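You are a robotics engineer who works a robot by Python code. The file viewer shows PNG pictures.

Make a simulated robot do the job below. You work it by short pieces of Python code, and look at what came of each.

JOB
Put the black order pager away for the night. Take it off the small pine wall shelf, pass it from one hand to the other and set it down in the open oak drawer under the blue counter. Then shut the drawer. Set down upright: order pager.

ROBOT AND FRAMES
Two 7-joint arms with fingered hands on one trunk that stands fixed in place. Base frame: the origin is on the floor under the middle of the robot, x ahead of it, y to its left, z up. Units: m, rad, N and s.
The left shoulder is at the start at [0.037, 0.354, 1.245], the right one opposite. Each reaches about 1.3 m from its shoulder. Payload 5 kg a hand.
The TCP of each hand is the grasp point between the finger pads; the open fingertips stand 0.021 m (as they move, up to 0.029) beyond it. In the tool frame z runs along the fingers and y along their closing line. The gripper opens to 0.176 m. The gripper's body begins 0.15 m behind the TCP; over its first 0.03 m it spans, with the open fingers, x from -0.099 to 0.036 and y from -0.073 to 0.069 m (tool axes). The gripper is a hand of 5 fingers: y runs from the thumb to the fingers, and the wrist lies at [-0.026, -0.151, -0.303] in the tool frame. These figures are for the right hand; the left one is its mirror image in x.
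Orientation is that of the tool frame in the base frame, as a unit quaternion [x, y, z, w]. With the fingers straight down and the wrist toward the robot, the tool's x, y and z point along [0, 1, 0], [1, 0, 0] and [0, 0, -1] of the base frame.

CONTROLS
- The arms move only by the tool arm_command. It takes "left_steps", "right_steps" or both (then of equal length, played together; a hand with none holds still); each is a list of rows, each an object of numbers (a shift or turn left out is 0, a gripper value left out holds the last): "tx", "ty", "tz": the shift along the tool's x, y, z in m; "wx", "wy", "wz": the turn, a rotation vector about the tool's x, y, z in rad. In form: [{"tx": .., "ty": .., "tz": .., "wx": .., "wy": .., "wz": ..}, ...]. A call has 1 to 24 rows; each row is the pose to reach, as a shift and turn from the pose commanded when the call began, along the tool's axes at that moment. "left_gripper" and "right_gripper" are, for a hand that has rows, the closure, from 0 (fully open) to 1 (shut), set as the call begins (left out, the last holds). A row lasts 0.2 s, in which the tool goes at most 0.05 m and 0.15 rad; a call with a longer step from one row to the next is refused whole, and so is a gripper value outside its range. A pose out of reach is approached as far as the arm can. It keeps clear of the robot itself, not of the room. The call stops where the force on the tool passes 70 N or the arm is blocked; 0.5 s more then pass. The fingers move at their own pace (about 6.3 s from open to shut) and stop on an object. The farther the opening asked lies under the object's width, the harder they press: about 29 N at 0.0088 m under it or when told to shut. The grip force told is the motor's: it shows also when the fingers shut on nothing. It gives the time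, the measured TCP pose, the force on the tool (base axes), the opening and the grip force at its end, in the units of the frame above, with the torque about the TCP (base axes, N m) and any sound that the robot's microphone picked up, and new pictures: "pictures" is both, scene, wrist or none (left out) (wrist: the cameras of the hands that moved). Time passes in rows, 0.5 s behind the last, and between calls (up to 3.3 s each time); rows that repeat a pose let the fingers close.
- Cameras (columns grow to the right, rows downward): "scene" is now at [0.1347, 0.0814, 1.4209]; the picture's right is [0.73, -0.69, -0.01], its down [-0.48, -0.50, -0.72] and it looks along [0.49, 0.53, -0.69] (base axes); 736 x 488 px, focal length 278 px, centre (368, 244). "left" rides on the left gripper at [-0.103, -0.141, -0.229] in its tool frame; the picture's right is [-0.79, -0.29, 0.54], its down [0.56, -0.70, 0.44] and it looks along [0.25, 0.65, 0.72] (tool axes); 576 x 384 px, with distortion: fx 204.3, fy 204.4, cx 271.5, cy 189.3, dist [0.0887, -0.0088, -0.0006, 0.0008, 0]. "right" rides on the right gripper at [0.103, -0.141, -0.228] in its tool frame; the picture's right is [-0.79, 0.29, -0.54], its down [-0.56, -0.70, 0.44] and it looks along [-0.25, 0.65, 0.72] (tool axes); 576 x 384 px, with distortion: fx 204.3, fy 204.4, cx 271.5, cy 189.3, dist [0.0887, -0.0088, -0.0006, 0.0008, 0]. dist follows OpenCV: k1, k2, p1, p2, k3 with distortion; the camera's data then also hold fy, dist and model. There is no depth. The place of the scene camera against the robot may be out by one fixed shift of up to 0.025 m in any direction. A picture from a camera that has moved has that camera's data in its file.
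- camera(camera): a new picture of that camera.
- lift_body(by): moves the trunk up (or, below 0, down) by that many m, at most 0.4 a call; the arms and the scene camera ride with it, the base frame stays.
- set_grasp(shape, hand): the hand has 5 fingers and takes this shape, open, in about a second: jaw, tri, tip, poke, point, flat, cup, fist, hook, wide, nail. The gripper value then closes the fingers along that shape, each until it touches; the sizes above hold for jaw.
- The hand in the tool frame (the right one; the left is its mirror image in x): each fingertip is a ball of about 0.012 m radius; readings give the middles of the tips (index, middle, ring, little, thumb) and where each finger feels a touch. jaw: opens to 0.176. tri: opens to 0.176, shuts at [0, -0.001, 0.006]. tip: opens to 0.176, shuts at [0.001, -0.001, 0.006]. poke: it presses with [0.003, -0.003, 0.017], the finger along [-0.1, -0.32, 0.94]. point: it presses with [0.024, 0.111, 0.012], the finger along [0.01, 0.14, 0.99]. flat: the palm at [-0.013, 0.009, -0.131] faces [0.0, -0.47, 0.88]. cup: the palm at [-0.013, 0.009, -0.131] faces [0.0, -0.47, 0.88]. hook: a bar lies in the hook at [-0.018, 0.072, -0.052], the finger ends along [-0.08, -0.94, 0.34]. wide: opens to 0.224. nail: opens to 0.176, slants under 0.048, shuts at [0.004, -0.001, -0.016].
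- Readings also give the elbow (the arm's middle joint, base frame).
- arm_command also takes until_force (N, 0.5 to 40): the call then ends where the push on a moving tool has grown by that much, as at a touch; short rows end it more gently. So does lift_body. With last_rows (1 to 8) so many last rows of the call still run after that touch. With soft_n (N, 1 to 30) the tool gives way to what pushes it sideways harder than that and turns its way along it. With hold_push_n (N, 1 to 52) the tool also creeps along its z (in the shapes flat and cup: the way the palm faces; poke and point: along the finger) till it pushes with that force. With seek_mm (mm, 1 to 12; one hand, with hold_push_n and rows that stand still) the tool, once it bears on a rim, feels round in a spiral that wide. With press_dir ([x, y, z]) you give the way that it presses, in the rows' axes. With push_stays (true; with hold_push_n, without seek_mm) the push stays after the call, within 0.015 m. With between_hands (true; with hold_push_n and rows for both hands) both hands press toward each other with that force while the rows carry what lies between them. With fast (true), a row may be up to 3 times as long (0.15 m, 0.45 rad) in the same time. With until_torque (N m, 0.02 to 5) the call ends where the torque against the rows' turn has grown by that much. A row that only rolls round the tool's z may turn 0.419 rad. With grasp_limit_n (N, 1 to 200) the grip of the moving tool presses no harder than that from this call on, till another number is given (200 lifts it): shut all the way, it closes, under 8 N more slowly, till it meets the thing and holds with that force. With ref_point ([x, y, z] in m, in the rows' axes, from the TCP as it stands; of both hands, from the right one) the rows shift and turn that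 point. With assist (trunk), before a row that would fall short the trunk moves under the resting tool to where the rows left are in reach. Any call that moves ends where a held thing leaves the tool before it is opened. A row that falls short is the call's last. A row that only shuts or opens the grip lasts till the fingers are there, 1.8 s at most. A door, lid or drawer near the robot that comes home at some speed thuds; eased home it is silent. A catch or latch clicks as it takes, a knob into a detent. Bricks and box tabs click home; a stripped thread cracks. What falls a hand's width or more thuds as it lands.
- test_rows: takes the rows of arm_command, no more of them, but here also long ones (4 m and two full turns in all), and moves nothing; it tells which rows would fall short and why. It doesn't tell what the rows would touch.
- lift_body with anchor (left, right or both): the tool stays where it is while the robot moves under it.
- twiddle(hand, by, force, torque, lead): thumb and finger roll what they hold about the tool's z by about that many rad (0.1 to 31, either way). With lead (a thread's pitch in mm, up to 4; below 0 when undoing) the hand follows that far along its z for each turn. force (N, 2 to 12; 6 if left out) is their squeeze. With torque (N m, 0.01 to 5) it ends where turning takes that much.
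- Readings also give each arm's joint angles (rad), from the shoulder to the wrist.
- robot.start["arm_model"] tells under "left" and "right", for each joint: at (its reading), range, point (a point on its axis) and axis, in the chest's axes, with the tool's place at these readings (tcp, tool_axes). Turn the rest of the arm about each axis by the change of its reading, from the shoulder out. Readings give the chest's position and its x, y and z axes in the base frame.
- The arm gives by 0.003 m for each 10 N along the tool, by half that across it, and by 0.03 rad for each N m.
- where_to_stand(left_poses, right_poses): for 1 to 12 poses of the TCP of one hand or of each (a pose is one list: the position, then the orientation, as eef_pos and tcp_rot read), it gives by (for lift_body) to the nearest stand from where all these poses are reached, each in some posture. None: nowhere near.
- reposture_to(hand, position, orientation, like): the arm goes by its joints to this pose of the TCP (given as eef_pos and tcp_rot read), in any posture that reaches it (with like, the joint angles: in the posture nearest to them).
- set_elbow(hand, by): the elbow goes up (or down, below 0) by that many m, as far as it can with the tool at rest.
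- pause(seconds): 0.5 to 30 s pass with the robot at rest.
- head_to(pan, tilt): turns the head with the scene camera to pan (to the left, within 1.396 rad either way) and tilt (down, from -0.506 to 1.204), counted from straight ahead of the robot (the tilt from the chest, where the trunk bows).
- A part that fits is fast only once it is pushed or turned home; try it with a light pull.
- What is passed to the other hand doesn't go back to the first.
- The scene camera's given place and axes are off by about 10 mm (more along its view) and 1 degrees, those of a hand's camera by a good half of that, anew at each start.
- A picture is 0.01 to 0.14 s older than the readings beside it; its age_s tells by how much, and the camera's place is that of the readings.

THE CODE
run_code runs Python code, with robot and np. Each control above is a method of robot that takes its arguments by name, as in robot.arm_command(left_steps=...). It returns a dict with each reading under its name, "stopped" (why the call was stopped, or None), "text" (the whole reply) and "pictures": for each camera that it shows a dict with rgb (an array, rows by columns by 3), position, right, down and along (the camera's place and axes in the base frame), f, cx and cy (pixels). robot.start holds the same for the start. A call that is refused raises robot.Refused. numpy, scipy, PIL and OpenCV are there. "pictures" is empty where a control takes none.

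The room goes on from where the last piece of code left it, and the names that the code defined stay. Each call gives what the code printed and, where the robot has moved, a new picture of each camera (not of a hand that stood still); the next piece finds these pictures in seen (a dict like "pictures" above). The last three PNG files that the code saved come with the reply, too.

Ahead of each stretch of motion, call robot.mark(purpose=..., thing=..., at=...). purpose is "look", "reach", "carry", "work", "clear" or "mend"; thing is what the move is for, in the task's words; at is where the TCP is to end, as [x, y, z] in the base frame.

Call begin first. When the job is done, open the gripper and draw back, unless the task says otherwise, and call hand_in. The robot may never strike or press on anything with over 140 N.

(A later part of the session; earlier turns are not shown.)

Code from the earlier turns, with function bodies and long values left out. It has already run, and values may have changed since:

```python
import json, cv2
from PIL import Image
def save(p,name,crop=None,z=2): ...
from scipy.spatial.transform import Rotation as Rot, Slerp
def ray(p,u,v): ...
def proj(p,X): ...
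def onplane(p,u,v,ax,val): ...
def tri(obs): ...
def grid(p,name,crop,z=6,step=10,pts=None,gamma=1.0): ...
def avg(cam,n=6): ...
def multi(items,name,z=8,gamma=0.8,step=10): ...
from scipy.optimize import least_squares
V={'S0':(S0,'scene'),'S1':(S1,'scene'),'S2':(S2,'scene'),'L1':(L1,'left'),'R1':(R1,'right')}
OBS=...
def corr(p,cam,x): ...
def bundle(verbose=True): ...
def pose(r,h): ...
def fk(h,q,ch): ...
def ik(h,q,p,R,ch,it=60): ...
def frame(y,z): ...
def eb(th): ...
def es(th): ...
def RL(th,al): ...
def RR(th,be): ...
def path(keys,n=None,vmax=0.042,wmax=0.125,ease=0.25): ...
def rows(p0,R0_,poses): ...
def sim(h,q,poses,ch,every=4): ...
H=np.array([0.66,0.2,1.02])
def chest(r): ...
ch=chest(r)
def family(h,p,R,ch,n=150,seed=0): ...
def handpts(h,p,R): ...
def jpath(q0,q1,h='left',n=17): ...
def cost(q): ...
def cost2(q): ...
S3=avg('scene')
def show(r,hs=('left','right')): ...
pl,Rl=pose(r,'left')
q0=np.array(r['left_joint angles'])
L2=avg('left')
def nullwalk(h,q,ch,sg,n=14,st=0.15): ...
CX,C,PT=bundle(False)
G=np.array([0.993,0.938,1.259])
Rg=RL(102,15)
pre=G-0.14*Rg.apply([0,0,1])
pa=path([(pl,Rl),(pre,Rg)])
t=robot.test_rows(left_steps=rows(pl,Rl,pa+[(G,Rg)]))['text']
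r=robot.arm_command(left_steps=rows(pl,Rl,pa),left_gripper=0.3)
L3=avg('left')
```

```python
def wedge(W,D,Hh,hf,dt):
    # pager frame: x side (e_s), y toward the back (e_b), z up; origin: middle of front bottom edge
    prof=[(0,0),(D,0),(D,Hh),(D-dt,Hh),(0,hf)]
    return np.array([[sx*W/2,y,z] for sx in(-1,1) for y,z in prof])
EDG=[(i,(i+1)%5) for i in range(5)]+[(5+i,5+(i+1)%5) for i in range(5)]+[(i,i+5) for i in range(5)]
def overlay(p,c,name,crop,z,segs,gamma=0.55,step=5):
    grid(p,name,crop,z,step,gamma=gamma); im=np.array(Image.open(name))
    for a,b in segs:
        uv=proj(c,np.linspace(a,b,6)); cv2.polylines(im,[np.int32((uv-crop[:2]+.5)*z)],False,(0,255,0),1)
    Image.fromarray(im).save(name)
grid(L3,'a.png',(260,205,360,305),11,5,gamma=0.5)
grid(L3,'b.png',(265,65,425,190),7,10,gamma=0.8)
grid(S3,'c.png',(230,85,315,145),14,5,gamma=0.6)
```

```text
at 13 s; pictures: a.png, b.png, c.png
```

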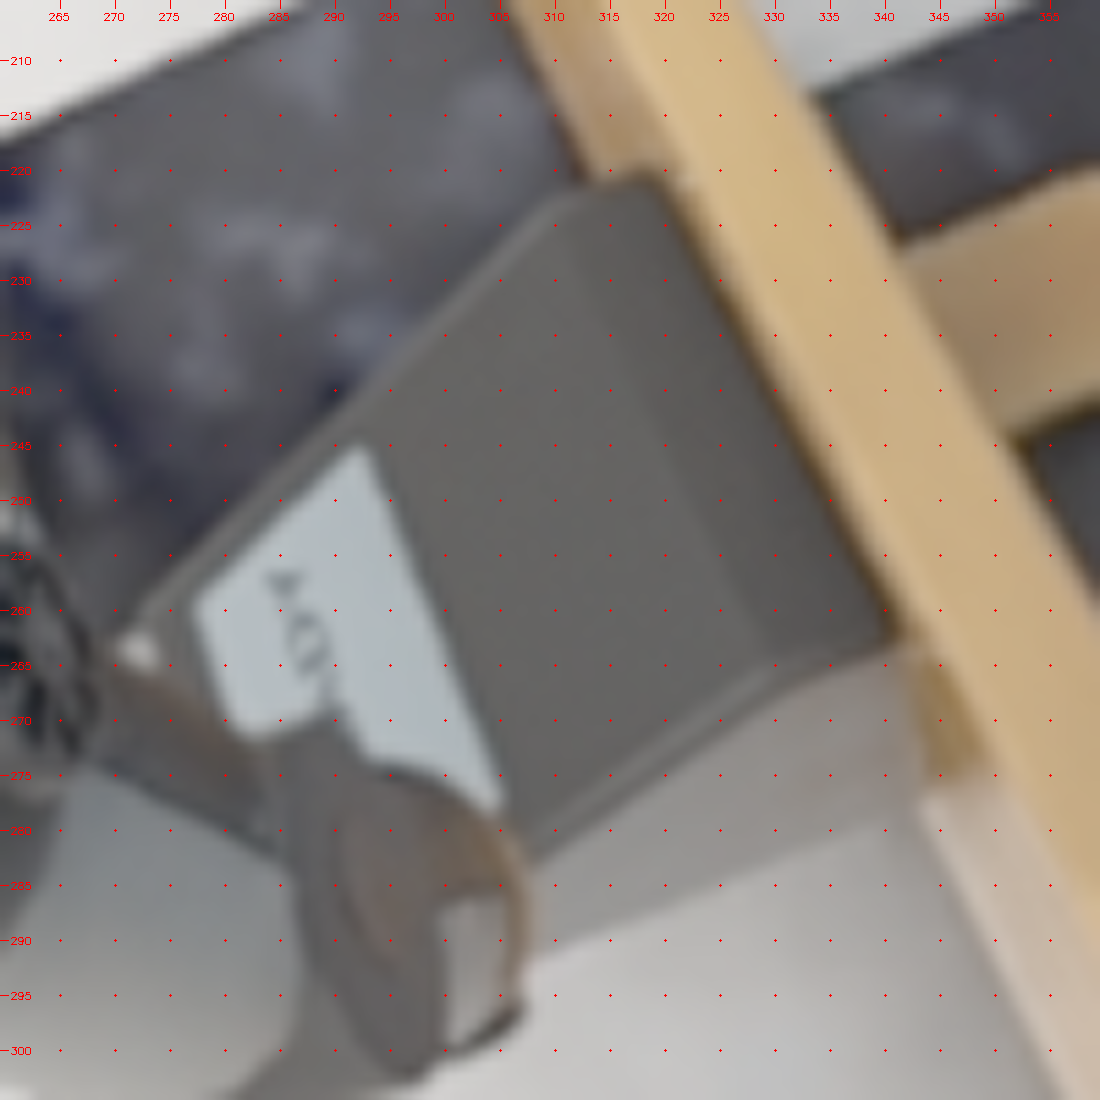

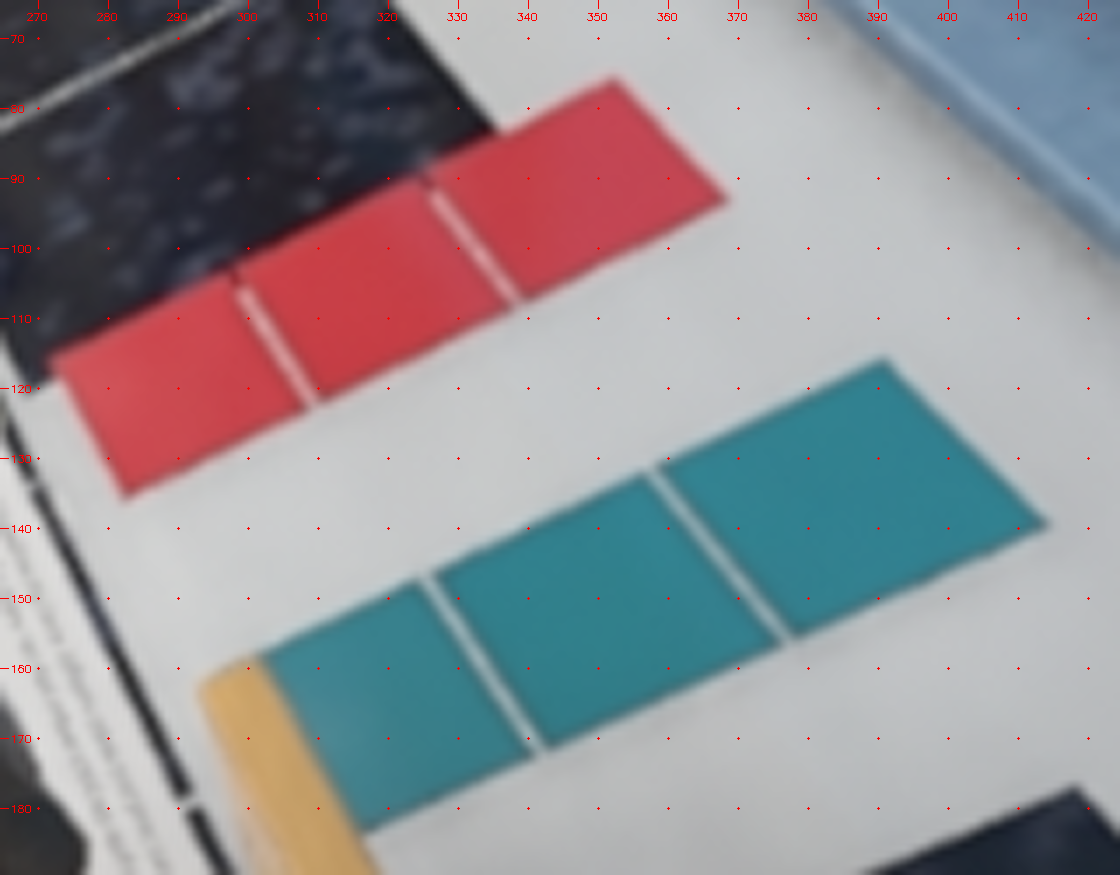

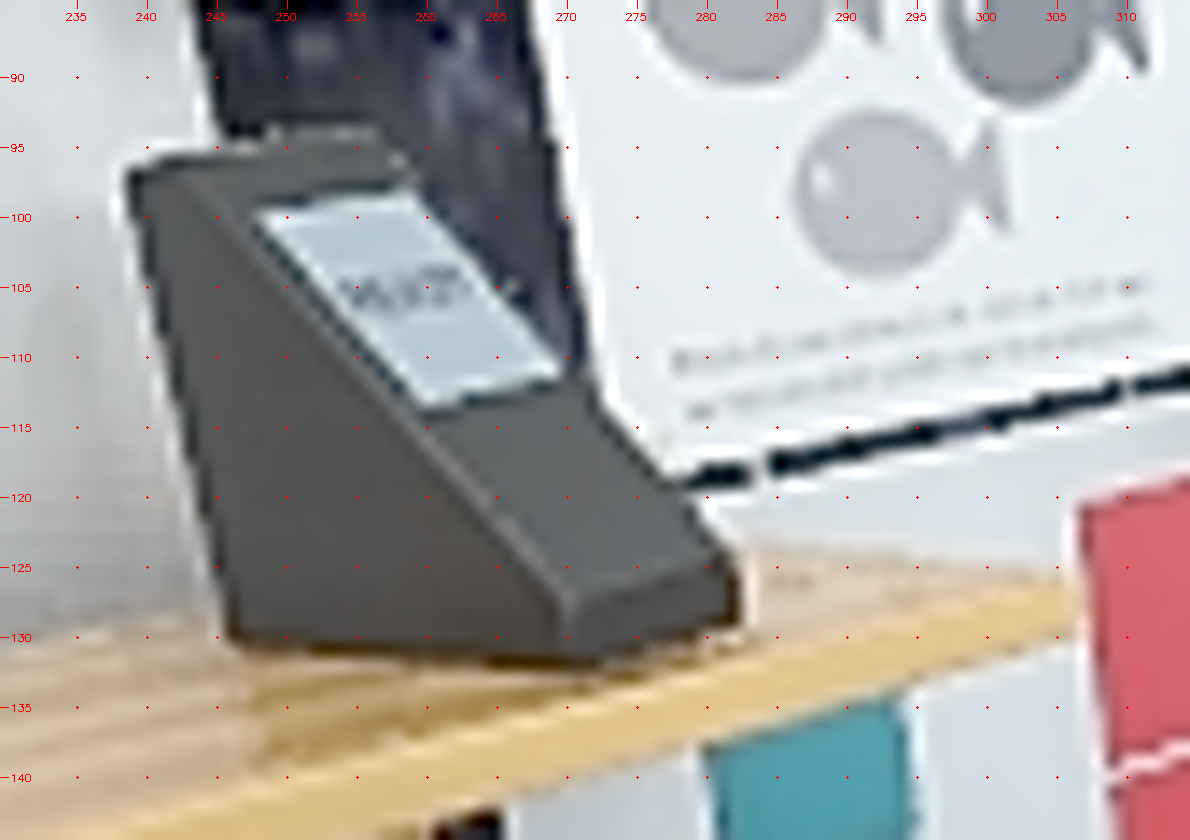

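```python
OBS['pgFL'].update(L3=(341.7,262.8),S3=(270.7,132.5));OBS['pgFR'].update(L3=(318.7,218.7),S3=(283,129.3));OBS['pgBL'].update(L3=(343.3,278),S3=(246,130.6))
OBS['shFR']['L3']=(292.7,162)
OBS['tealBL']['L3']=(414.5,139.3);OBS['tealBR']['L3']=(391,115.5);OBS['redBL']['L3']=(369.2,93.2);OBS['redBR']['L3']=(352.7,75.3)
OBS['scrBR'].update(L3=(292.4,244.6),S3=(269.8,111),L2=(266.5,211.5))
OBS['scrTR']={'S0':(369.4,3),'S1':(380.8,215.5),'S3':(258.8,98),'L3':(276.8,259.3)}
OBS['scrBL']={'S0':(368.6,21.8),'S1':(380,227.8),'S3':(260,113.5),'L3':(305.5,278.5)}
CX,C,PT=bundle(False);print(CX.reshape(-1,3))
for n in ['pgFL','pgBL','pgFR','scrBR','scrBL','scrTR','shFR','shBL','tealBL','redBR','stain','dfo']: print(n,PT[n],{v:tuple(np.round(proj(C[v],PT[n])[0]-uv,1).tolist()) for v,uv in OBS[n].items()})
wo=[(v,i,uv) for n,i in [('pgFL',0),('pgBL',1),('pgFR',5)] for v,uv in OBS[n].items()]
wo+=[('S3',2,(238,96.7)),('S1',2,(365.5,214.3)),('S3',3,(242.5,96.5)),('S1',3,(368.8,214.2)),('S3',4,(269.7,127)),('S1',4,(387,239)),('S3',9,(282,123.8)),('L3',4,(331.3,266.3)),('L3',9,(308.8,222)),('L3',8,(271,260.5)),('L2',4,(284.7,213.3)),('L2',9,(282.3,204.3)),('S3',8,(256.5,94.7))]
def wpts(x): return Rot.from_euler('z',x[3]).apply(wedge(*x[4:]))+x[:3]
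f=least_squares(lambda x:np.ravel([proj(C[v],wpts(x)[i])[0]-uv for v,i,uv in wo]),[1,0.9,1.227,0.2,0.07,0.11,0.115,0.018,0.02])
WX=f.x;print(WX,np.degrees(WX[3]),np.abs(f.fun).max(),f.fun.std())
Wp=wpts(WX);overlay(L3,C['L3'],'a.png',(260,205,360,305),9,[(Wp[a],Wp[b]) for a,b in EDG])
grid(S3,'b.png',(225,320,435,488),6,10,gamma=0.8)
```

```text
[[-0.0098  0.0044  0.0036]
 [ 0.0141  0.0047 -0.0041]
 [-0.0018 -0.0111 -0.0071]
 [ 0.0008  0.0057  0.0063]
 [ 0.0013  0.0095 -0.0105]
 [-0.0034  0.0028 -0.0084]
 [-0.0165 -0.0112 -0.002 ]]
pgFL [0.9599 0.8871 1.229 ] {'S0': (-0.0, -0.2), 'S1': (-0.4, 0.5), 'L2': (0.4, 0.2), 'L3': (-0.2, 0.0), 'S3': (0.5, -0.1)}
pgBL [0.9437 1.0029 1.2293] {'S0': (0.2, -0.4), 'S1': (0.2, -0.0), 'L2': (-0.2, 0.5), 'L3': (0.3, -0.0), 'S3': (0.2, -0.2)}
pgFR [1.0385 0.9014 1.2275] {'S0': (-0.2, -0.0), 'S1': (0.4, 0.2), 'L2': (0.0, 0.0), 'L3': (0.1, -0.0), 'S3': (-0.1, -0.4)}
scrBR [1.0247 0.9408 1.2915] {'S0': (-0.1, 0.1), 'S1': (0.0, -0.2), 'L3': (-0.1, 0.0), 'S3': (0.2, 0.3), 'L2': (-0.2, 0.0)}
scrBL [0.9623 0.9301 1.292 ] {'S0': (-0.0, 0.2), 'S1': (0.1, 0.1), 'S3': (-0.1, -0.0), 'L3': (-0.1, 0.0)}
scrTR [1.0198 0.9838 1.3367] {'S0': (0.3, -0.2), 'S1': (0.1, -0.1), 'S3': (-0.2, 0.0), 'L3': (0.2, -0.0)}
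shFR [1.1488 0.8695 1.2262] {'S0': (0.1, 0.2), 'S1': (0.1, 0.1), 'L2': (0.6, 0.6), 'L3': (-0.4, 0.1)}
shBL [0.5532 1.0704 1.2231] {'S0': (-0.2, 0.2), 'S1': (0.2, -0.2), 'L1': (0.0, 0.0)}
tealBL [1.1833 1.0715 0.9007] {'S1': (-0.1, 0.3), 'S2': (-0.0, -0.1), 'L2': (-0.2, -0.1), 'L3': (0.0, -0.0)}
redBR [1.4897 1.0689 0.9017] {'S1': (-0.4, -0.4), 'S2': (-0.0, -0.1), 'L2': (-0.0, 0.1), 'L3': (0.1, -0.3)}
stain [0.5951 0.6394 0.7407] {'S0': (-0.4, -0.3), 'S2': (0.3, -0.0), 'L1': (0.1, -0.0)}
dfo [0.6529 0.1437 0.6736] {'S0': (0.6, 0.3), 'S2': (0.7, -0.4), 'L1': (-1.3, 0.4), 'R1': (-0.5, 0.2)}
[0.9996 0.8945 1.2286 0.1499 0.0788 0.1156 0.1204 0.0171 0.0202] 8.58700293402059 1.2636277652827062 0.41179824177772967
at 13 s; pictures: a.png, b.png
```

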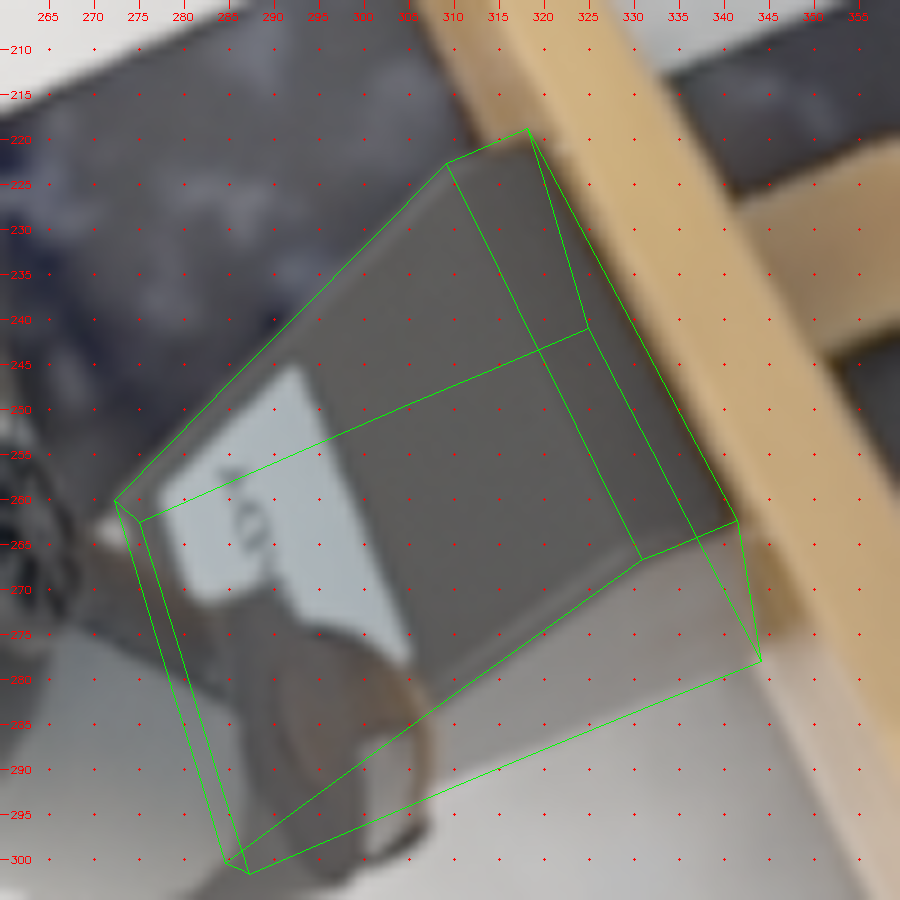

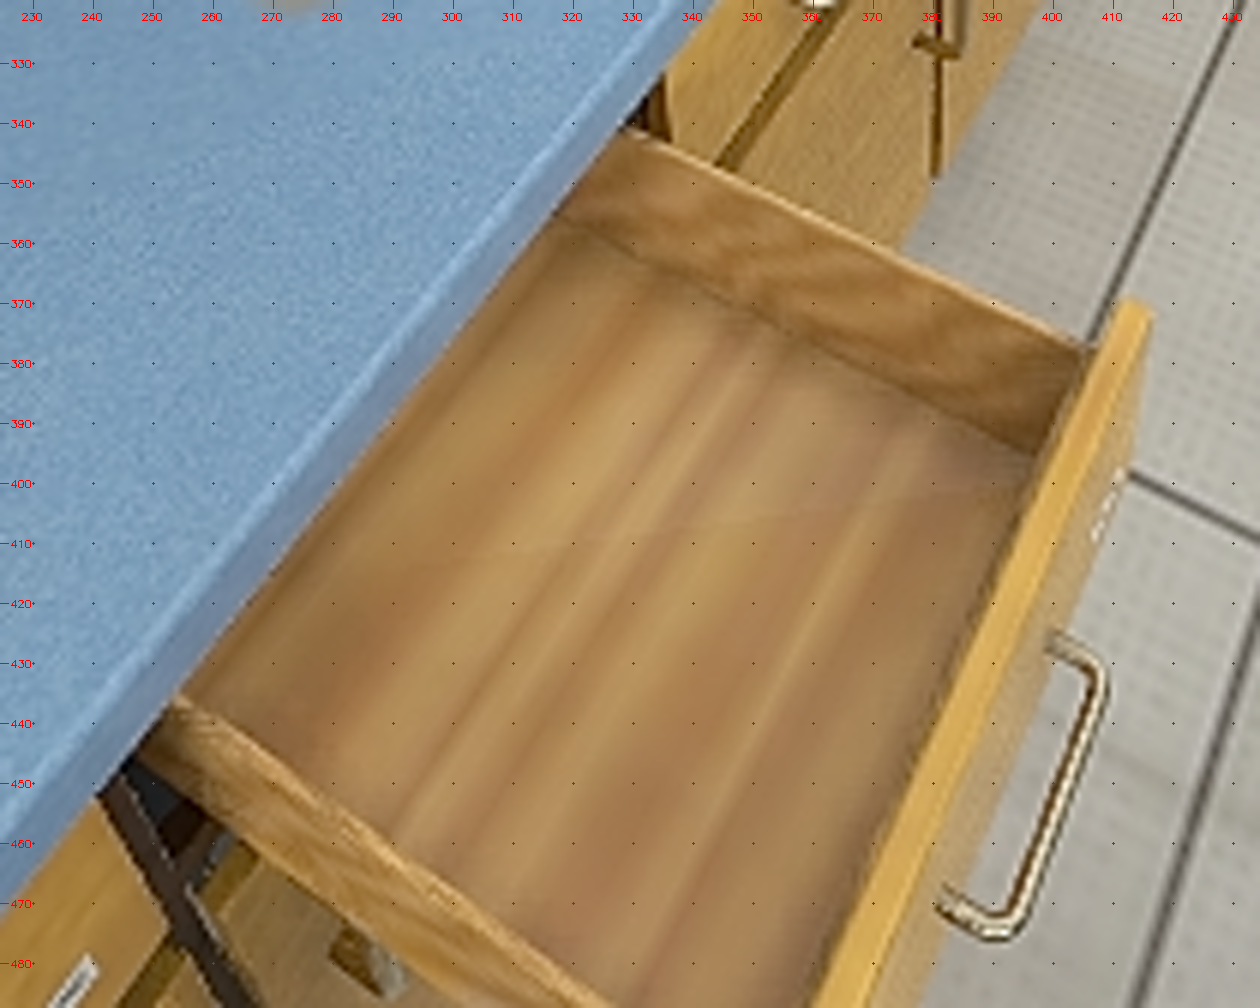

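```python
print('drawer floor',[onplane(C['S3'],u,w,0,0.620) for u,w in [(397,395),(355,375),(318,355.5)]],'side top',onplane(C['S3'],370,360.5,0,0.625))
print('near side',onplane(C['S3'],290,461,2,0.652),onplane(C['L1'],520,293,2,0.652))
TH=99.0
Rp=Rot.from_euler('z',np.radians(TH-90));Op=WX[:3].copy()
Rg=RL(TH,20);G=Op+Rp.apply([0,0.047,0.034])-0.007*Rg.apply([0,0,1])
pl,Rl=pose(r,'left')
pa=path([(pl,Rl),(G-0.06*Rg.apply([0,0,1]),Rg),(G,Rg)],vmax=0.022)
print(G,len(pa),robot.test_rows(left_steps=rows(pl,Rl,pa))['text'])
robot.mark(purpose='reach',thing='order pager',at=[float(x) for x in G])
r=robot.arm_command(left_steps=rows(pl,Rl,pa),left_gripper=0.38)
show(r,['left'])
L4=avg('left');c=corr(L4,'left',CX)
overlay(L4,c,'a.png',(200,160,360,320),6,[(Wp[a],Wp[b]) for a,b in EDG],step=10)
```

```text
drawer floor [array([0.62  , 0.1876, 0.5555]), array([0.62  , 0.3434, 0.5473]), array([0.62  , 0.4999, 0.551 ])] side top [0.625  0.2873 0.6601]
near side [0.3048 0.3325 0.652 ] [0.3053 0.3009 0.652 ]
[0.9933 0.9345 1.265 ] 9 every row is in reach
left fingertips at the last pose, as now bent (base frame): [[1.066, 0.946, 1.248], [1.065, 0.956, 1.277], [0.992, 0.856, 1.339], [0.992, 0.852, 1.361], [0.919, 0.926, 1.263]]
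t 15.4 stopped None
  left_eef_pos [0.9935, 0.9323, 1.2646]
  left_tcp_rot [0.531, 0.623, 0.373, -0.437]
  left_wrist_force [-0.1, 0.9, 0.7]
  left_torque [-0.01, -0.05, -0.02]
  left_opening 0.1088
  left_grip_force 0.0
  left_shape tri
  left_fingertips [[-0.015, 0.0666, 0.0071], [0.0161, 0.0672, 0.0073], [0.0436, -0.0124, -0.0969], [0.0631, -0.0143, -0.1077], [0.0003, -0.0679, 0.0045]]
  left_joint angles [1.573, 0.709, -0.977, 0.93, 0.016, -1.328, -0.276]
  left_elbow [0.4363, 0.655, 1.2367]
  left joints allow a turn about the tool's z of [0.524, -1.222]
  trunk travel left (down, up) [-0.404, 0.397]
  chest position [0.0354, 0.0007, 1.2445]
at 15 s; pictures: scene, left, a.png
```

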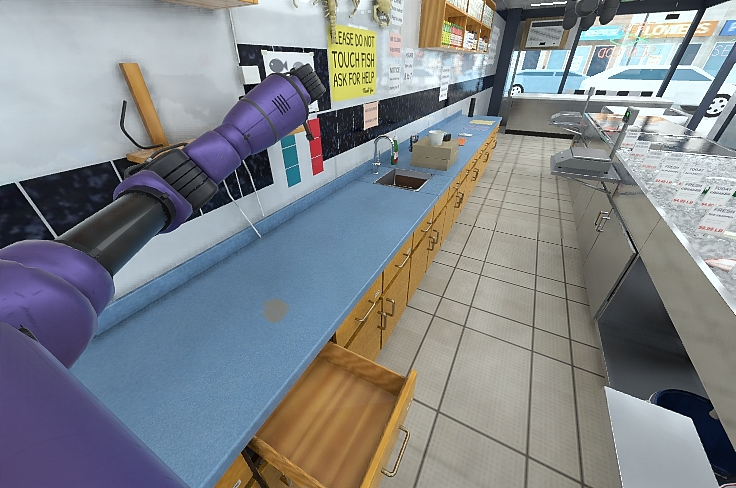

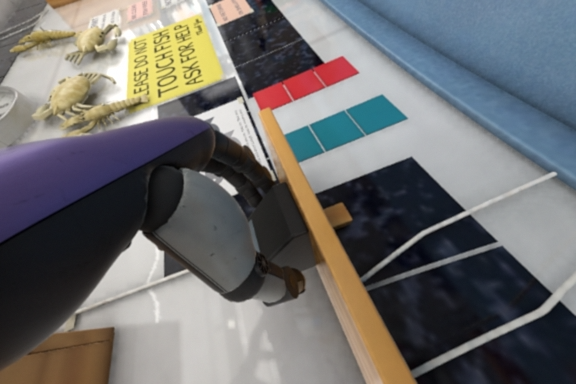

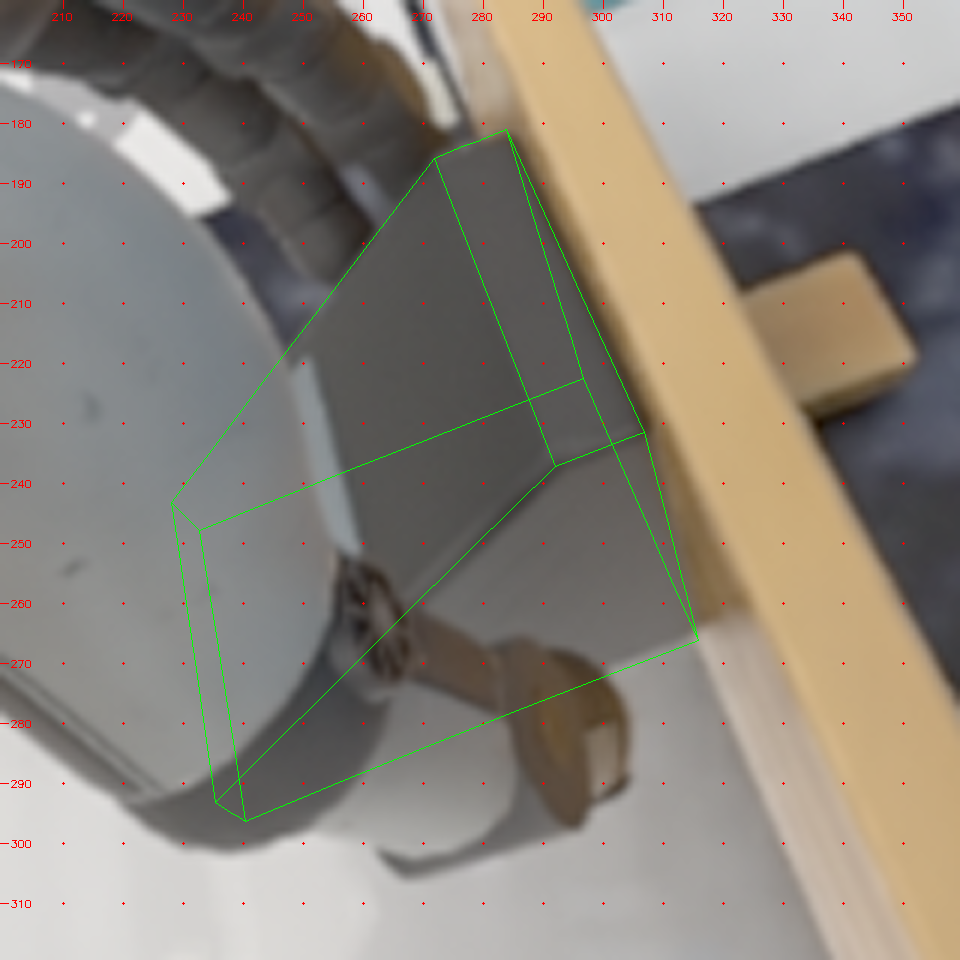

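```python
r=robot.arm_command(left_steps=[{'tz':0.002}]*2+[{'tz':0.002}]*6,left_gripper=0.66)
show(r,['left'])
L5=avg('left');c=corr(L5,'left',CX)
overlay(L5,c,'a.png',(200,160,360,320),6,[(Wp[a],Wp[b]) for a,b in EDG],step=10)
```

```text
t 17.4 stopped None
  left_eef_pos [0.9926, 0.9352, 1.2644]
  left_tcp_rot [0.531, 0.623, 0.372, -0.438]
  left_wrist_force [0.8, 0.9, 1.5]
  left_mean force [0.19, 0.39, -0.15]
  left_torque [-0.07, 0.03, -0.01]
  left_opening 0.0724
  left_grip_force 28.8
  left_shape tri
  left_fingertips [[-0.0151, 0.048, 0.0071], [0.0153, 0.0477, 0.0065], [0.0431, -0.0113, -0.112], [0.064, -0.0112, -0.1214], [0.0004, -0.0522, 0.0058]]
  left_touch [[-0.0152, 0.0372, 0.0071], [0.0154, 0.039, 0.0075], None, None, [-0.0003, -0.042, 0.005]]
  left_joint angles [1.574, 0.71, -0.976, 0.927, 0.017, -1.325, -0.279]
  left_elbow [0.4337, 0.655, 1.2385]
  left joints allow a turn about the tool's z of [0.524, -1.222]
  trunk travel left (down, up) [-0.404, 0.397]
  chest position [0.0356, 0.0008, 1.2445]
at 17 s; pictures: scene, left, a.png
```

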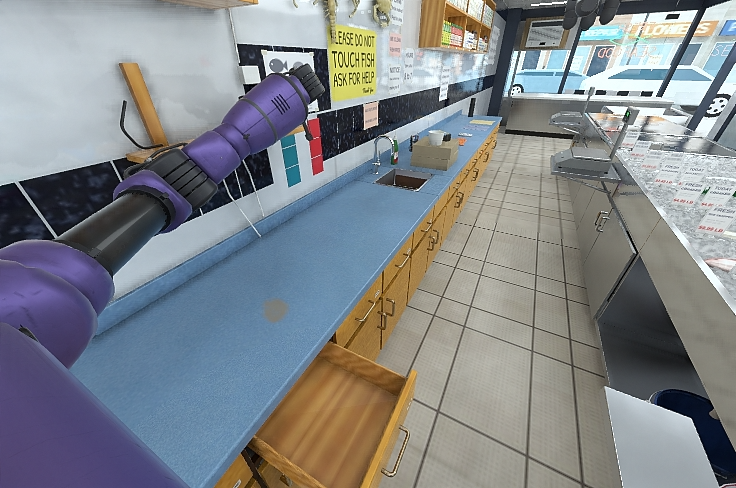

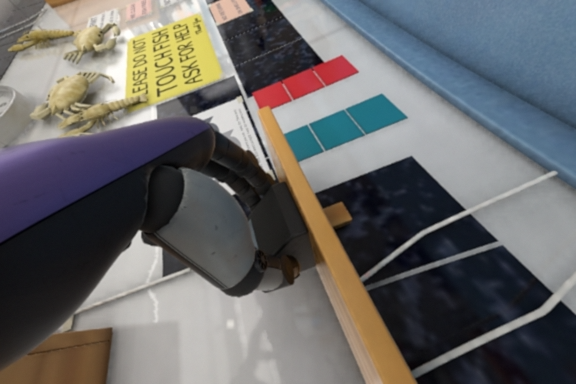

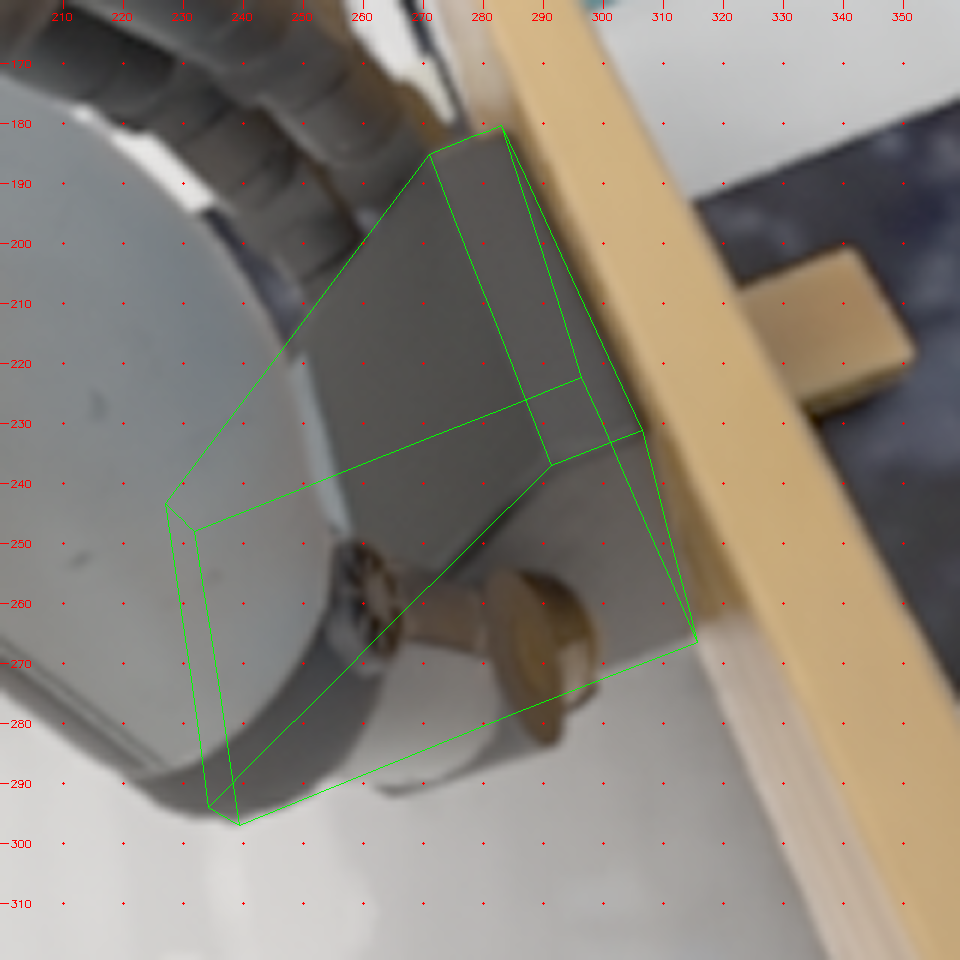

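```python
pl,Rl=pose(r,'left');pr,Rr=pose(r,'right');ch=chest(r)
inL=(Rl.inv().apply(Op-pl),Rl.inv()*Rp); print(inL[0],inL[1].as_rotvec())
def pagerR(th): return Rot.from_euler('z',np.radians(th-90))
def right_on(Op_,Rp_,be=20,tip=(0.085,0.073)):
    Rloc=RR(90,be); R=Rp_*Rloc
    return Op_+Rp_.apply([0,tip[0],tip[1]])-R.apply([0,-0.002,0.007]),R
H=np.array([0.66,0.29,1.02]);thH=-45
RH=RL(thH,20);OpH=H+RH.apply(inL[0]);RpH=RH*inL[1]
gR,RgR=right_on(OpH,RpH);preR=gR-0.13*RgR.apply([0,0,1])
k1=[(pl,Rl),(pl+[0,0,0.028]-0.012*eb(TH),Rl),(pl+[0,0,0.04]-0.14*eb(TH)+[-0.02,0,0],RL(93,20)),(np.array([0.94,0.66,1.28]),RL(68,20))]
pa1=path(k1,vmax=0.032);pa2=path([k1[-1],(H,RH)]);print(len(pa1),len(pa2))
print(robot.test_rows(left_steps=rows(pl,Rl,pa1[1::2]+pa2[1::2]))['text'])
q=sim('left',r['left_joint angles'],pa1+pa2,ch,6)
for thD in [-45,-70,-90]:
    RpD=pagerR(thD);OpD=np.array([0.48,0.30,0.55])-RpD.apply([0,0.058,0]);dR,RdR=right_on(OpD,RpD)
    seq=[(preR,RgR),(gR,RgR),(dR+[0,0,0.2],RdR),(dR,RdR),(dR+[0,-0.03,0.13],RdR),(np.array([0.53,0.07,0.72]),RR(-90,45)),(np.array([0.58,0.09,0.62]),RR(-90,55)),(np.array([0.58,0.43,0.62]),RR(-90,55))]
    print(thD,robot.test_rows(right_steps=rows(pr,Rr,seq))['text'].split('\n')[0])
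sim('right',r['right_joint angles'],path([(pr,Rr)]+seq),ch,5);
```

```text
[-0.0477  0.0005 -0.0266] [1.4576 1.4605 1.0214]
13 22
every row is in reach
left fingertips at the last pose, as now bent (base frame): [[0.628, 0.255, 1.002], [0.635, 0.248, 1.03], [0.604, 0.362, 1.098], [0.603, 0.363, 1.119], [0.701, 0.323, 1.017]]
5 p [0.99 0.82 1.3 ] q [ 1.58  0.68 -0.97  1.14  0.05 -1.49 -0.3 ] e 0.000 elb [0.46 0.65 1.23] wr [0.86 0.53 1.43]
11 p [0.94 0.66 1.28] q [ 1.42  0.88 -0.89  1.74  0.29 -1.49 -0.35] e 0.000 elb [0.39 0.72 1.19] wr [0.7  0.46 1.41]
17 p [0.9  0.61 1.24] q [ 1.29  1.05 -0.83  1.98  0.47 -1.3  -0.37] e 0.000 elb [0.32 0.77 1.17] wr [0.61 0.48 1.37]
23 p [0.8  0.48 1.15] q [ 1.06  1.46 -0.86  2.22  1.03 -0.48 -0.77] e 0.000 elb [0.14 0.85 1.22] wr [0.5  0.57 1.28]
29 p [0.7  0.34 1.06] q [ 0.89  1.45 -0.89  2.1   2.57 -0.62 -2.55] e 0.000 elb [0.14 0.85 1.2 ] wr [0.53 0.61 1.18]
34 p [0.66 0.29 1.02] q [ 0.88  1.33 -0.89  2.02  2.59 -0.87 -2.69] e 0.000 elb [0.18 0.83 1.16] wr [0.57 0.59 1.15]
-45 right hand would fall short: row 6, 8 (row 6: joint 5 at its end (1 is at the shoulder); short by 0.043 m and 0.209 rad; another posture of the arm reaches the last pose; with assist the robot looks for a place from which the rows are in reach)
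-70 right hand would fall short: row 6, 7, 8 (row 6: joint 5 at its end (1 is at the shoulder); short by 0.106 m and 0.332 rad; another posture of the arm reaches the last pose; with assist the robot looks for a place from which the rows are in reach)
-90 right hand would fall short: row 6, 7, 8 (row 6: joint 5 at its end (1 is at the shoulder); short by 0.095 m and 0.244 rad; another posture of the arm reaches the last pose; with assist the robot looks for a place from which the rows are in reach)
4 p [0.85 0.04 1.49] q [ 2.29 -0.03 -1.4   0.75 -1.65  1.66 -2.4 ] e 0.000 elb [ 0.45 -0.3   1.54] wr [ 0.71 -0.01  1.8 ]
9 p [0.81 0.1  1.41] q [ 2.17  0.05 -1.33  1.03 -1.61  1.55 -2.32] e 0.000 elb [ 0.49 -0.34  1.5 ] wr [0.69 0.01 1.72]
14 p [0.75 0.19 1.27] q [ 1.93  0.11 -1.28  1.31 -1.59  1.31 -2.38] e 0.000 elb [ 0.53 -0.37  1.39] wr [0.69 0.02 1.56]
19 p [0.7  0.26 1.09] q [ 1.68  0.11 -1.36  1.47 -1.68  1.07 -2.43] e 0.000 elb [ 0.56 -0.37  1.26] wr [0.69 0.06 1.36]
24 p [0.55 0.27 0.93] q [ 1.58  0.07 -1.58  1.95 -2.32  1.28 -1.39] e 0.000 elb [ 0.55 -0.35  1.2 ] wr [0.45 0.1  1.21]
29 p [0.48 0.27 0.74] q [ 1.37 -0.1  -1.86  1.92 -2.65  1.53 -0.87] e 0.000 elb [ 0.53 -0.27  1.09] wr [0.33 0.14 1.02]
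34 p [0.48 0.26 0.71] q [ 1.34 -0.08 -1.9   1.92 -2.69  1.5  -0.85] e 0.000 elb [ 0.52 -0.28  1.08] wr [0.33 0.13 0.99]
39 p [0.52 0.08 0.73] q [-0.07  0.05 -0.56  2.25 -2.86  1.18 -2.35] e 0.070 elb [ 0.01 -0.36  0.74] wr [ 0.37 -0.14  0.94]
44 p [0.58 0.12 0.62] q [-0.13 -0.15 -0.31  1.85 -2.62  0.81 -2.81] e 0.000 elb [-0.02 -0.27  0.76] wr [ 0.43 -0.15  0.77]
49 p [0.58 0.27 0.62] q [-0.11 -0.35 -0.42  1.67 -2.85  0.7  -2.75] e 0.000 elb [ 0.   -0.17  0.78] wr [0.43 0.   0.77]
54 p [0.58 0.39 0.62] q [-0.05 -0.4  -0.48  1.44 -2.86  0.56 -2.66] e 0.061 elb [ 0.03 -0.14  0.79] wr [0.43 0.09 0.73]
58 p [0.58 0.43 0.62] q [-0.03 -0.4  -0.48  1.37 -2.86  0.53 -2.63] e 0.095 elb [ 0.04 -0.14  0.79] wr [0.42 0.1  0.71]
at 17 s; pictures: scene
```

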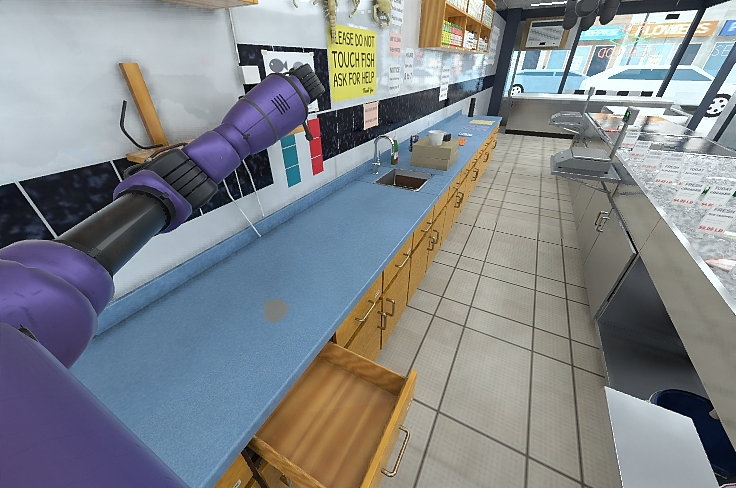

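```python
robot.mark(purpose='carry',thing='order pager',at=[float(x) for x in H])
r=robot.arm_command(left_steps=rows(pl,Rl,pa1))
show(r,['left'])
def pager_from(r,h,rel):
    p,R=pose(r,h); return p+R.apply(rel[0]),R*rel[1]
WD=WX[4:].copy();WD[0]=0.078
def wsegs(O,R):
    W=R.apply(wedge(*WD))+O; return [(W[a],W[b]) for a,b in EDG]
L6=avg('left');overlay(L6,corr(L6,'left',CX),'a.png',(200,160,360,320),6,wsegs(*pager_from(r,'left',inL)),step=10)
```

```text
t 21.0 stopped None
  left_eef_pos [0.9389, 0.6597, 1.2796]
  left_tcp_rot [0.679, 0.458, 0.477, -0.319]
  left_wrist_force [0.4, 1.0, -3.4]
  left_torque [-0.12, 0.04, -0.03]
  left_opening 0.0722
  left_grip_force 29.0
  left_shape tri
  left_fingertips [[-0.0152, 0.0466, 0.007], [0.0153, 0.0477, 0.0065], [0.0441, -0.0084, -0.1144], [0.0651, -0.0082, -0.1229], [0.0004, -0.0522, 0.0058]]
  left_touch [[-0.0147, 0.038, 0.007], [0.0147, 0.0383, 0.0077], None, None, [-0.0001, -0.0415, 0.0054]]
  left_joint angles [1.424, 0.899, -0.909, 1.758, 0.305, -1.478, -0.333]
  left_elbow [0.3696, 0.7262, 1.1953]
  left joints allow a turn about the tool's z of [2.967, -3.491]
  trunk travel left (down, up) [-0.404, 0.397]
  chest position [0.0357, 0.0009, 1.2449]
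at 21 s; pictures: scene, left, a.png
```

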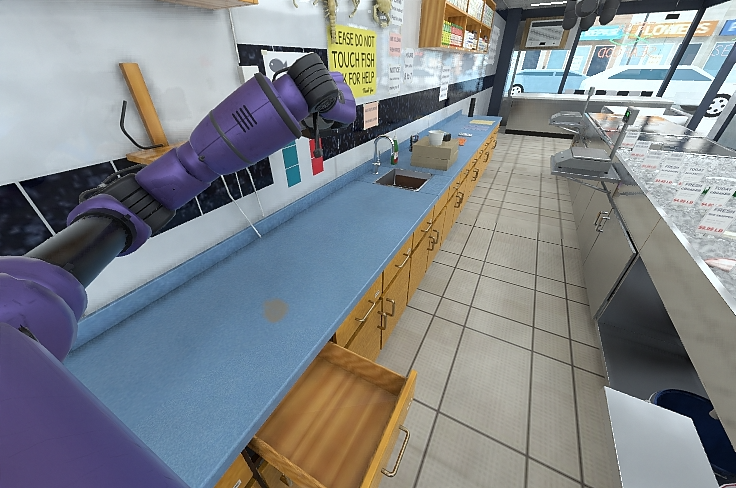

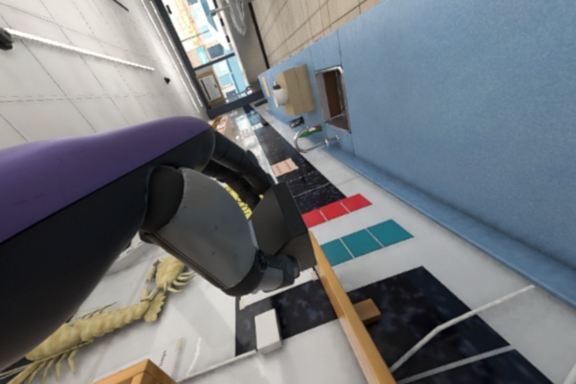

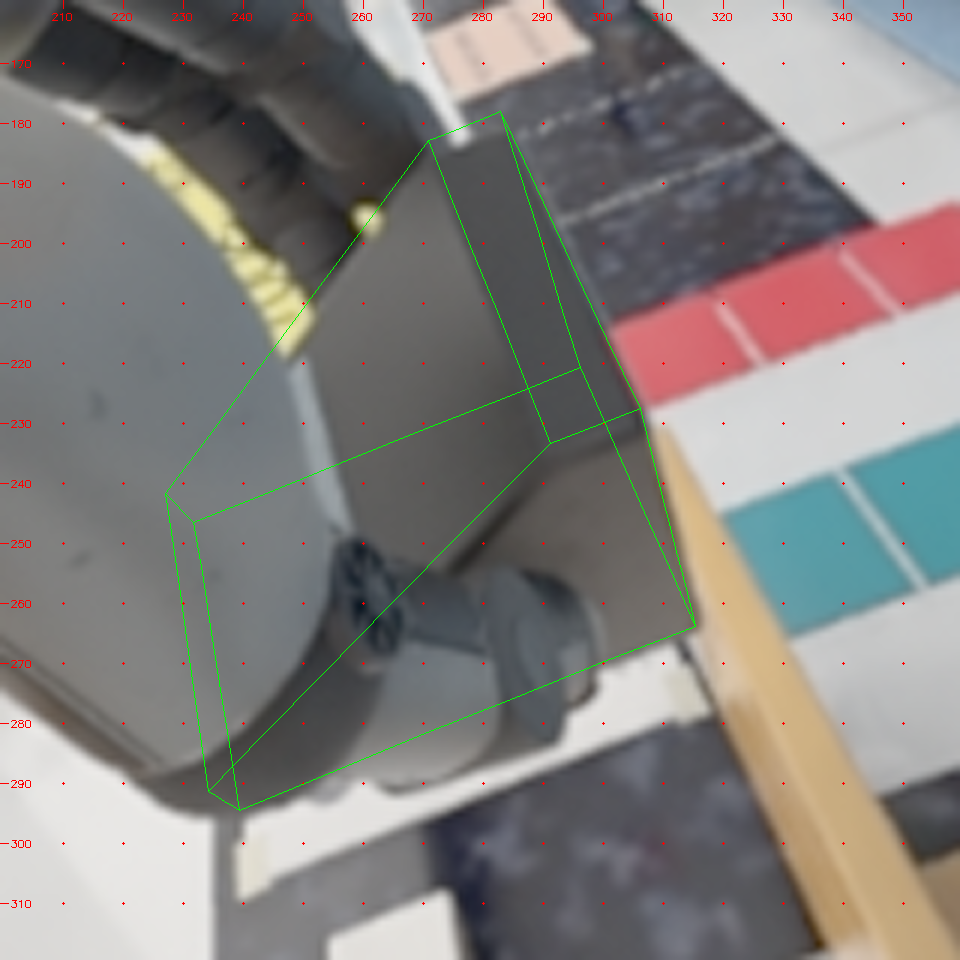

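```python
inL=(inL[0]+[0,-0.0025,-0.002],inL[1])
pl,Rl=pose(r,'left');pr,Rr=pose(r,'right')
H=np.array([0.67,0.28,1.02]);thH=-35
RH=RL(thH,20);OpH=H+RH.apply(inL[0]);RpH=RH*inL[1]
gR,RgR=right_on(OpH,RpH);preR=gR-0.12*RgR.apply([0,0,1])
paL=path([(pl,Rl),(H,RH)],n=21);paR=path([(pr,Rr),(preR,RgR)],n=21)
dm=[np.linalg.norm(np.r_[handpts('left',*a),(a[1]*inL[1]).apply(wedge(*WD))+a[0]+a[1].apply(inL[0])][:,None]-handpts('right',*b)[None],axis=2).min() for a,b in zip(paL,paR)]
print(np.round(dm,2))
t=robot.test_rows(left_steps=rows(pl,Rl,paL+[(H,RH)]),right_steps=rows(pr,Rr,paR+[(gR,RgR)]))['text'];print(t)
assert t.startswith('every')
robot.mark(purpose='carry',thing='order pager',at=[float(x) for x in H])
r=robot.set_grasp(shape='tri',hand='right')
r=robot.arm_command(left_steps=rows(pl,Rl,paL),right_steps=rows(pr,Rr,paR),right_gripper=0.33)
show(r)
S4=avg('scene');R2=avg('right');sg=wsegs(*pager_from(r,'left',inL))
def auto(p,cam,name,sg,half=60,z=8,gamma=0.55):
    c=corr(p,cam,CX);m=proj(c,np.mean([a for a,b in sg],0))[0].astype(int);h,w=p['rgb'].shape[:2]
    overlay(p,c,name,(int(max(0,m[0]-half)),int(max(0,m[1]-half)),int(min(w,m[0]+half)),int(min(h,m[1]+half))),z,sg,gamma=gamma,step=10)
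auto(S4,'scene','a.png',sg);auto(R2,'right','b.png',sg)
```

```text
[0.47 0.47 0.47 0.47 0.47 0.44 0.39 0.34 0.29 0.25 0.21 0.18 0.16 0.13 0.1  0.1  0.09 0.08 0.09 0.09 0.09]
every row is in reach
left fingertips at the last pose, as now bent (base frame): [[0.646, 0.241, 1.003], [0.654, 0.234, 1.031], [0.599, 0.34, 1.099], [0.6, 0.341, 1.123], [0.705, 0.32, 1.018]]
right fingertips at the last pose, as now bent (base frame): [[0.756, 0.347, 1.064], [0.779, 0.331, 1.053], [0.804, 0.315, 1.05], [0.832, 0.292, 1.071], [0.65, 0.176, 1.061]]
t 27.5 stopped None
  left_eef_pos [0.6712, 0.2796, 1.0204]
  left_tcp_rot [0.781, -0.247, 0.547, 0.173]
  left_wrist_force [0.4, -0.1, -4.2]
  left_torque [0.1, 0.11, 0.01]
  left_opening 0.0714
  left_grip_force 29.2
  left_shape tri
  left_fingertips [[-0.0158, 0.0466, 0.007], [0.0153, 0.0477, 0.0065], [0.0441, -0.0084, -0.1144], [0.0651, -0.0082, -0.1229], [-0.0013, -0.0524, 0.0055]]
  left_touch [[-0.0162, 0.0372, 0.0068], [0.0149, 0.0386, 0.0071], None, None, [-0.0016, -0.0415, 0.0053]]
  left_joint angles [0.792, 1.354, -0.834, 2.133, 2.473, -0.63, -2.539]
  left_elbow [0.1455, 0.8393, 1.1609]
  right_eef_pos [0.7418, 0.2348, 1.1778]
  right_tcp_rot [0.297, 0.939, 0.054, -0.167]
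  right_wrist_force [-0.1, 0.0, 1.0]
  right_torque [0.02, 0.0, -0.02]
  right_opening 0.1184
  right_grip_force 0.0
  right_shape tri
  right_fingertips [[0.0149, 0.0711, 0.008], [-0.0158, 0.0712, 0.0071], [-0.0436, -0.0131, -0.0965], [-0.0627, -0.0144, -0.108], [0.0, -0.0732, 0.0046]]
  right_joint angles [1.766, 0.065, -1.285, 1.208, -1.408, 1.176, -2.827]
  right_elbow [0.5327, -0.3522, 1.3172]
  left joints allow a turn about the tool's z of [2.094, -2.618]
  right joints allow a turn about the tool's z of [1.571, 0.0]
  trunk travel left (down, up) [-0.404, 0.397]
  chest position [0.0354, 0.0013, 1.2454]
at 28 s; pictures: scene, right, left, a.png, b.png
```

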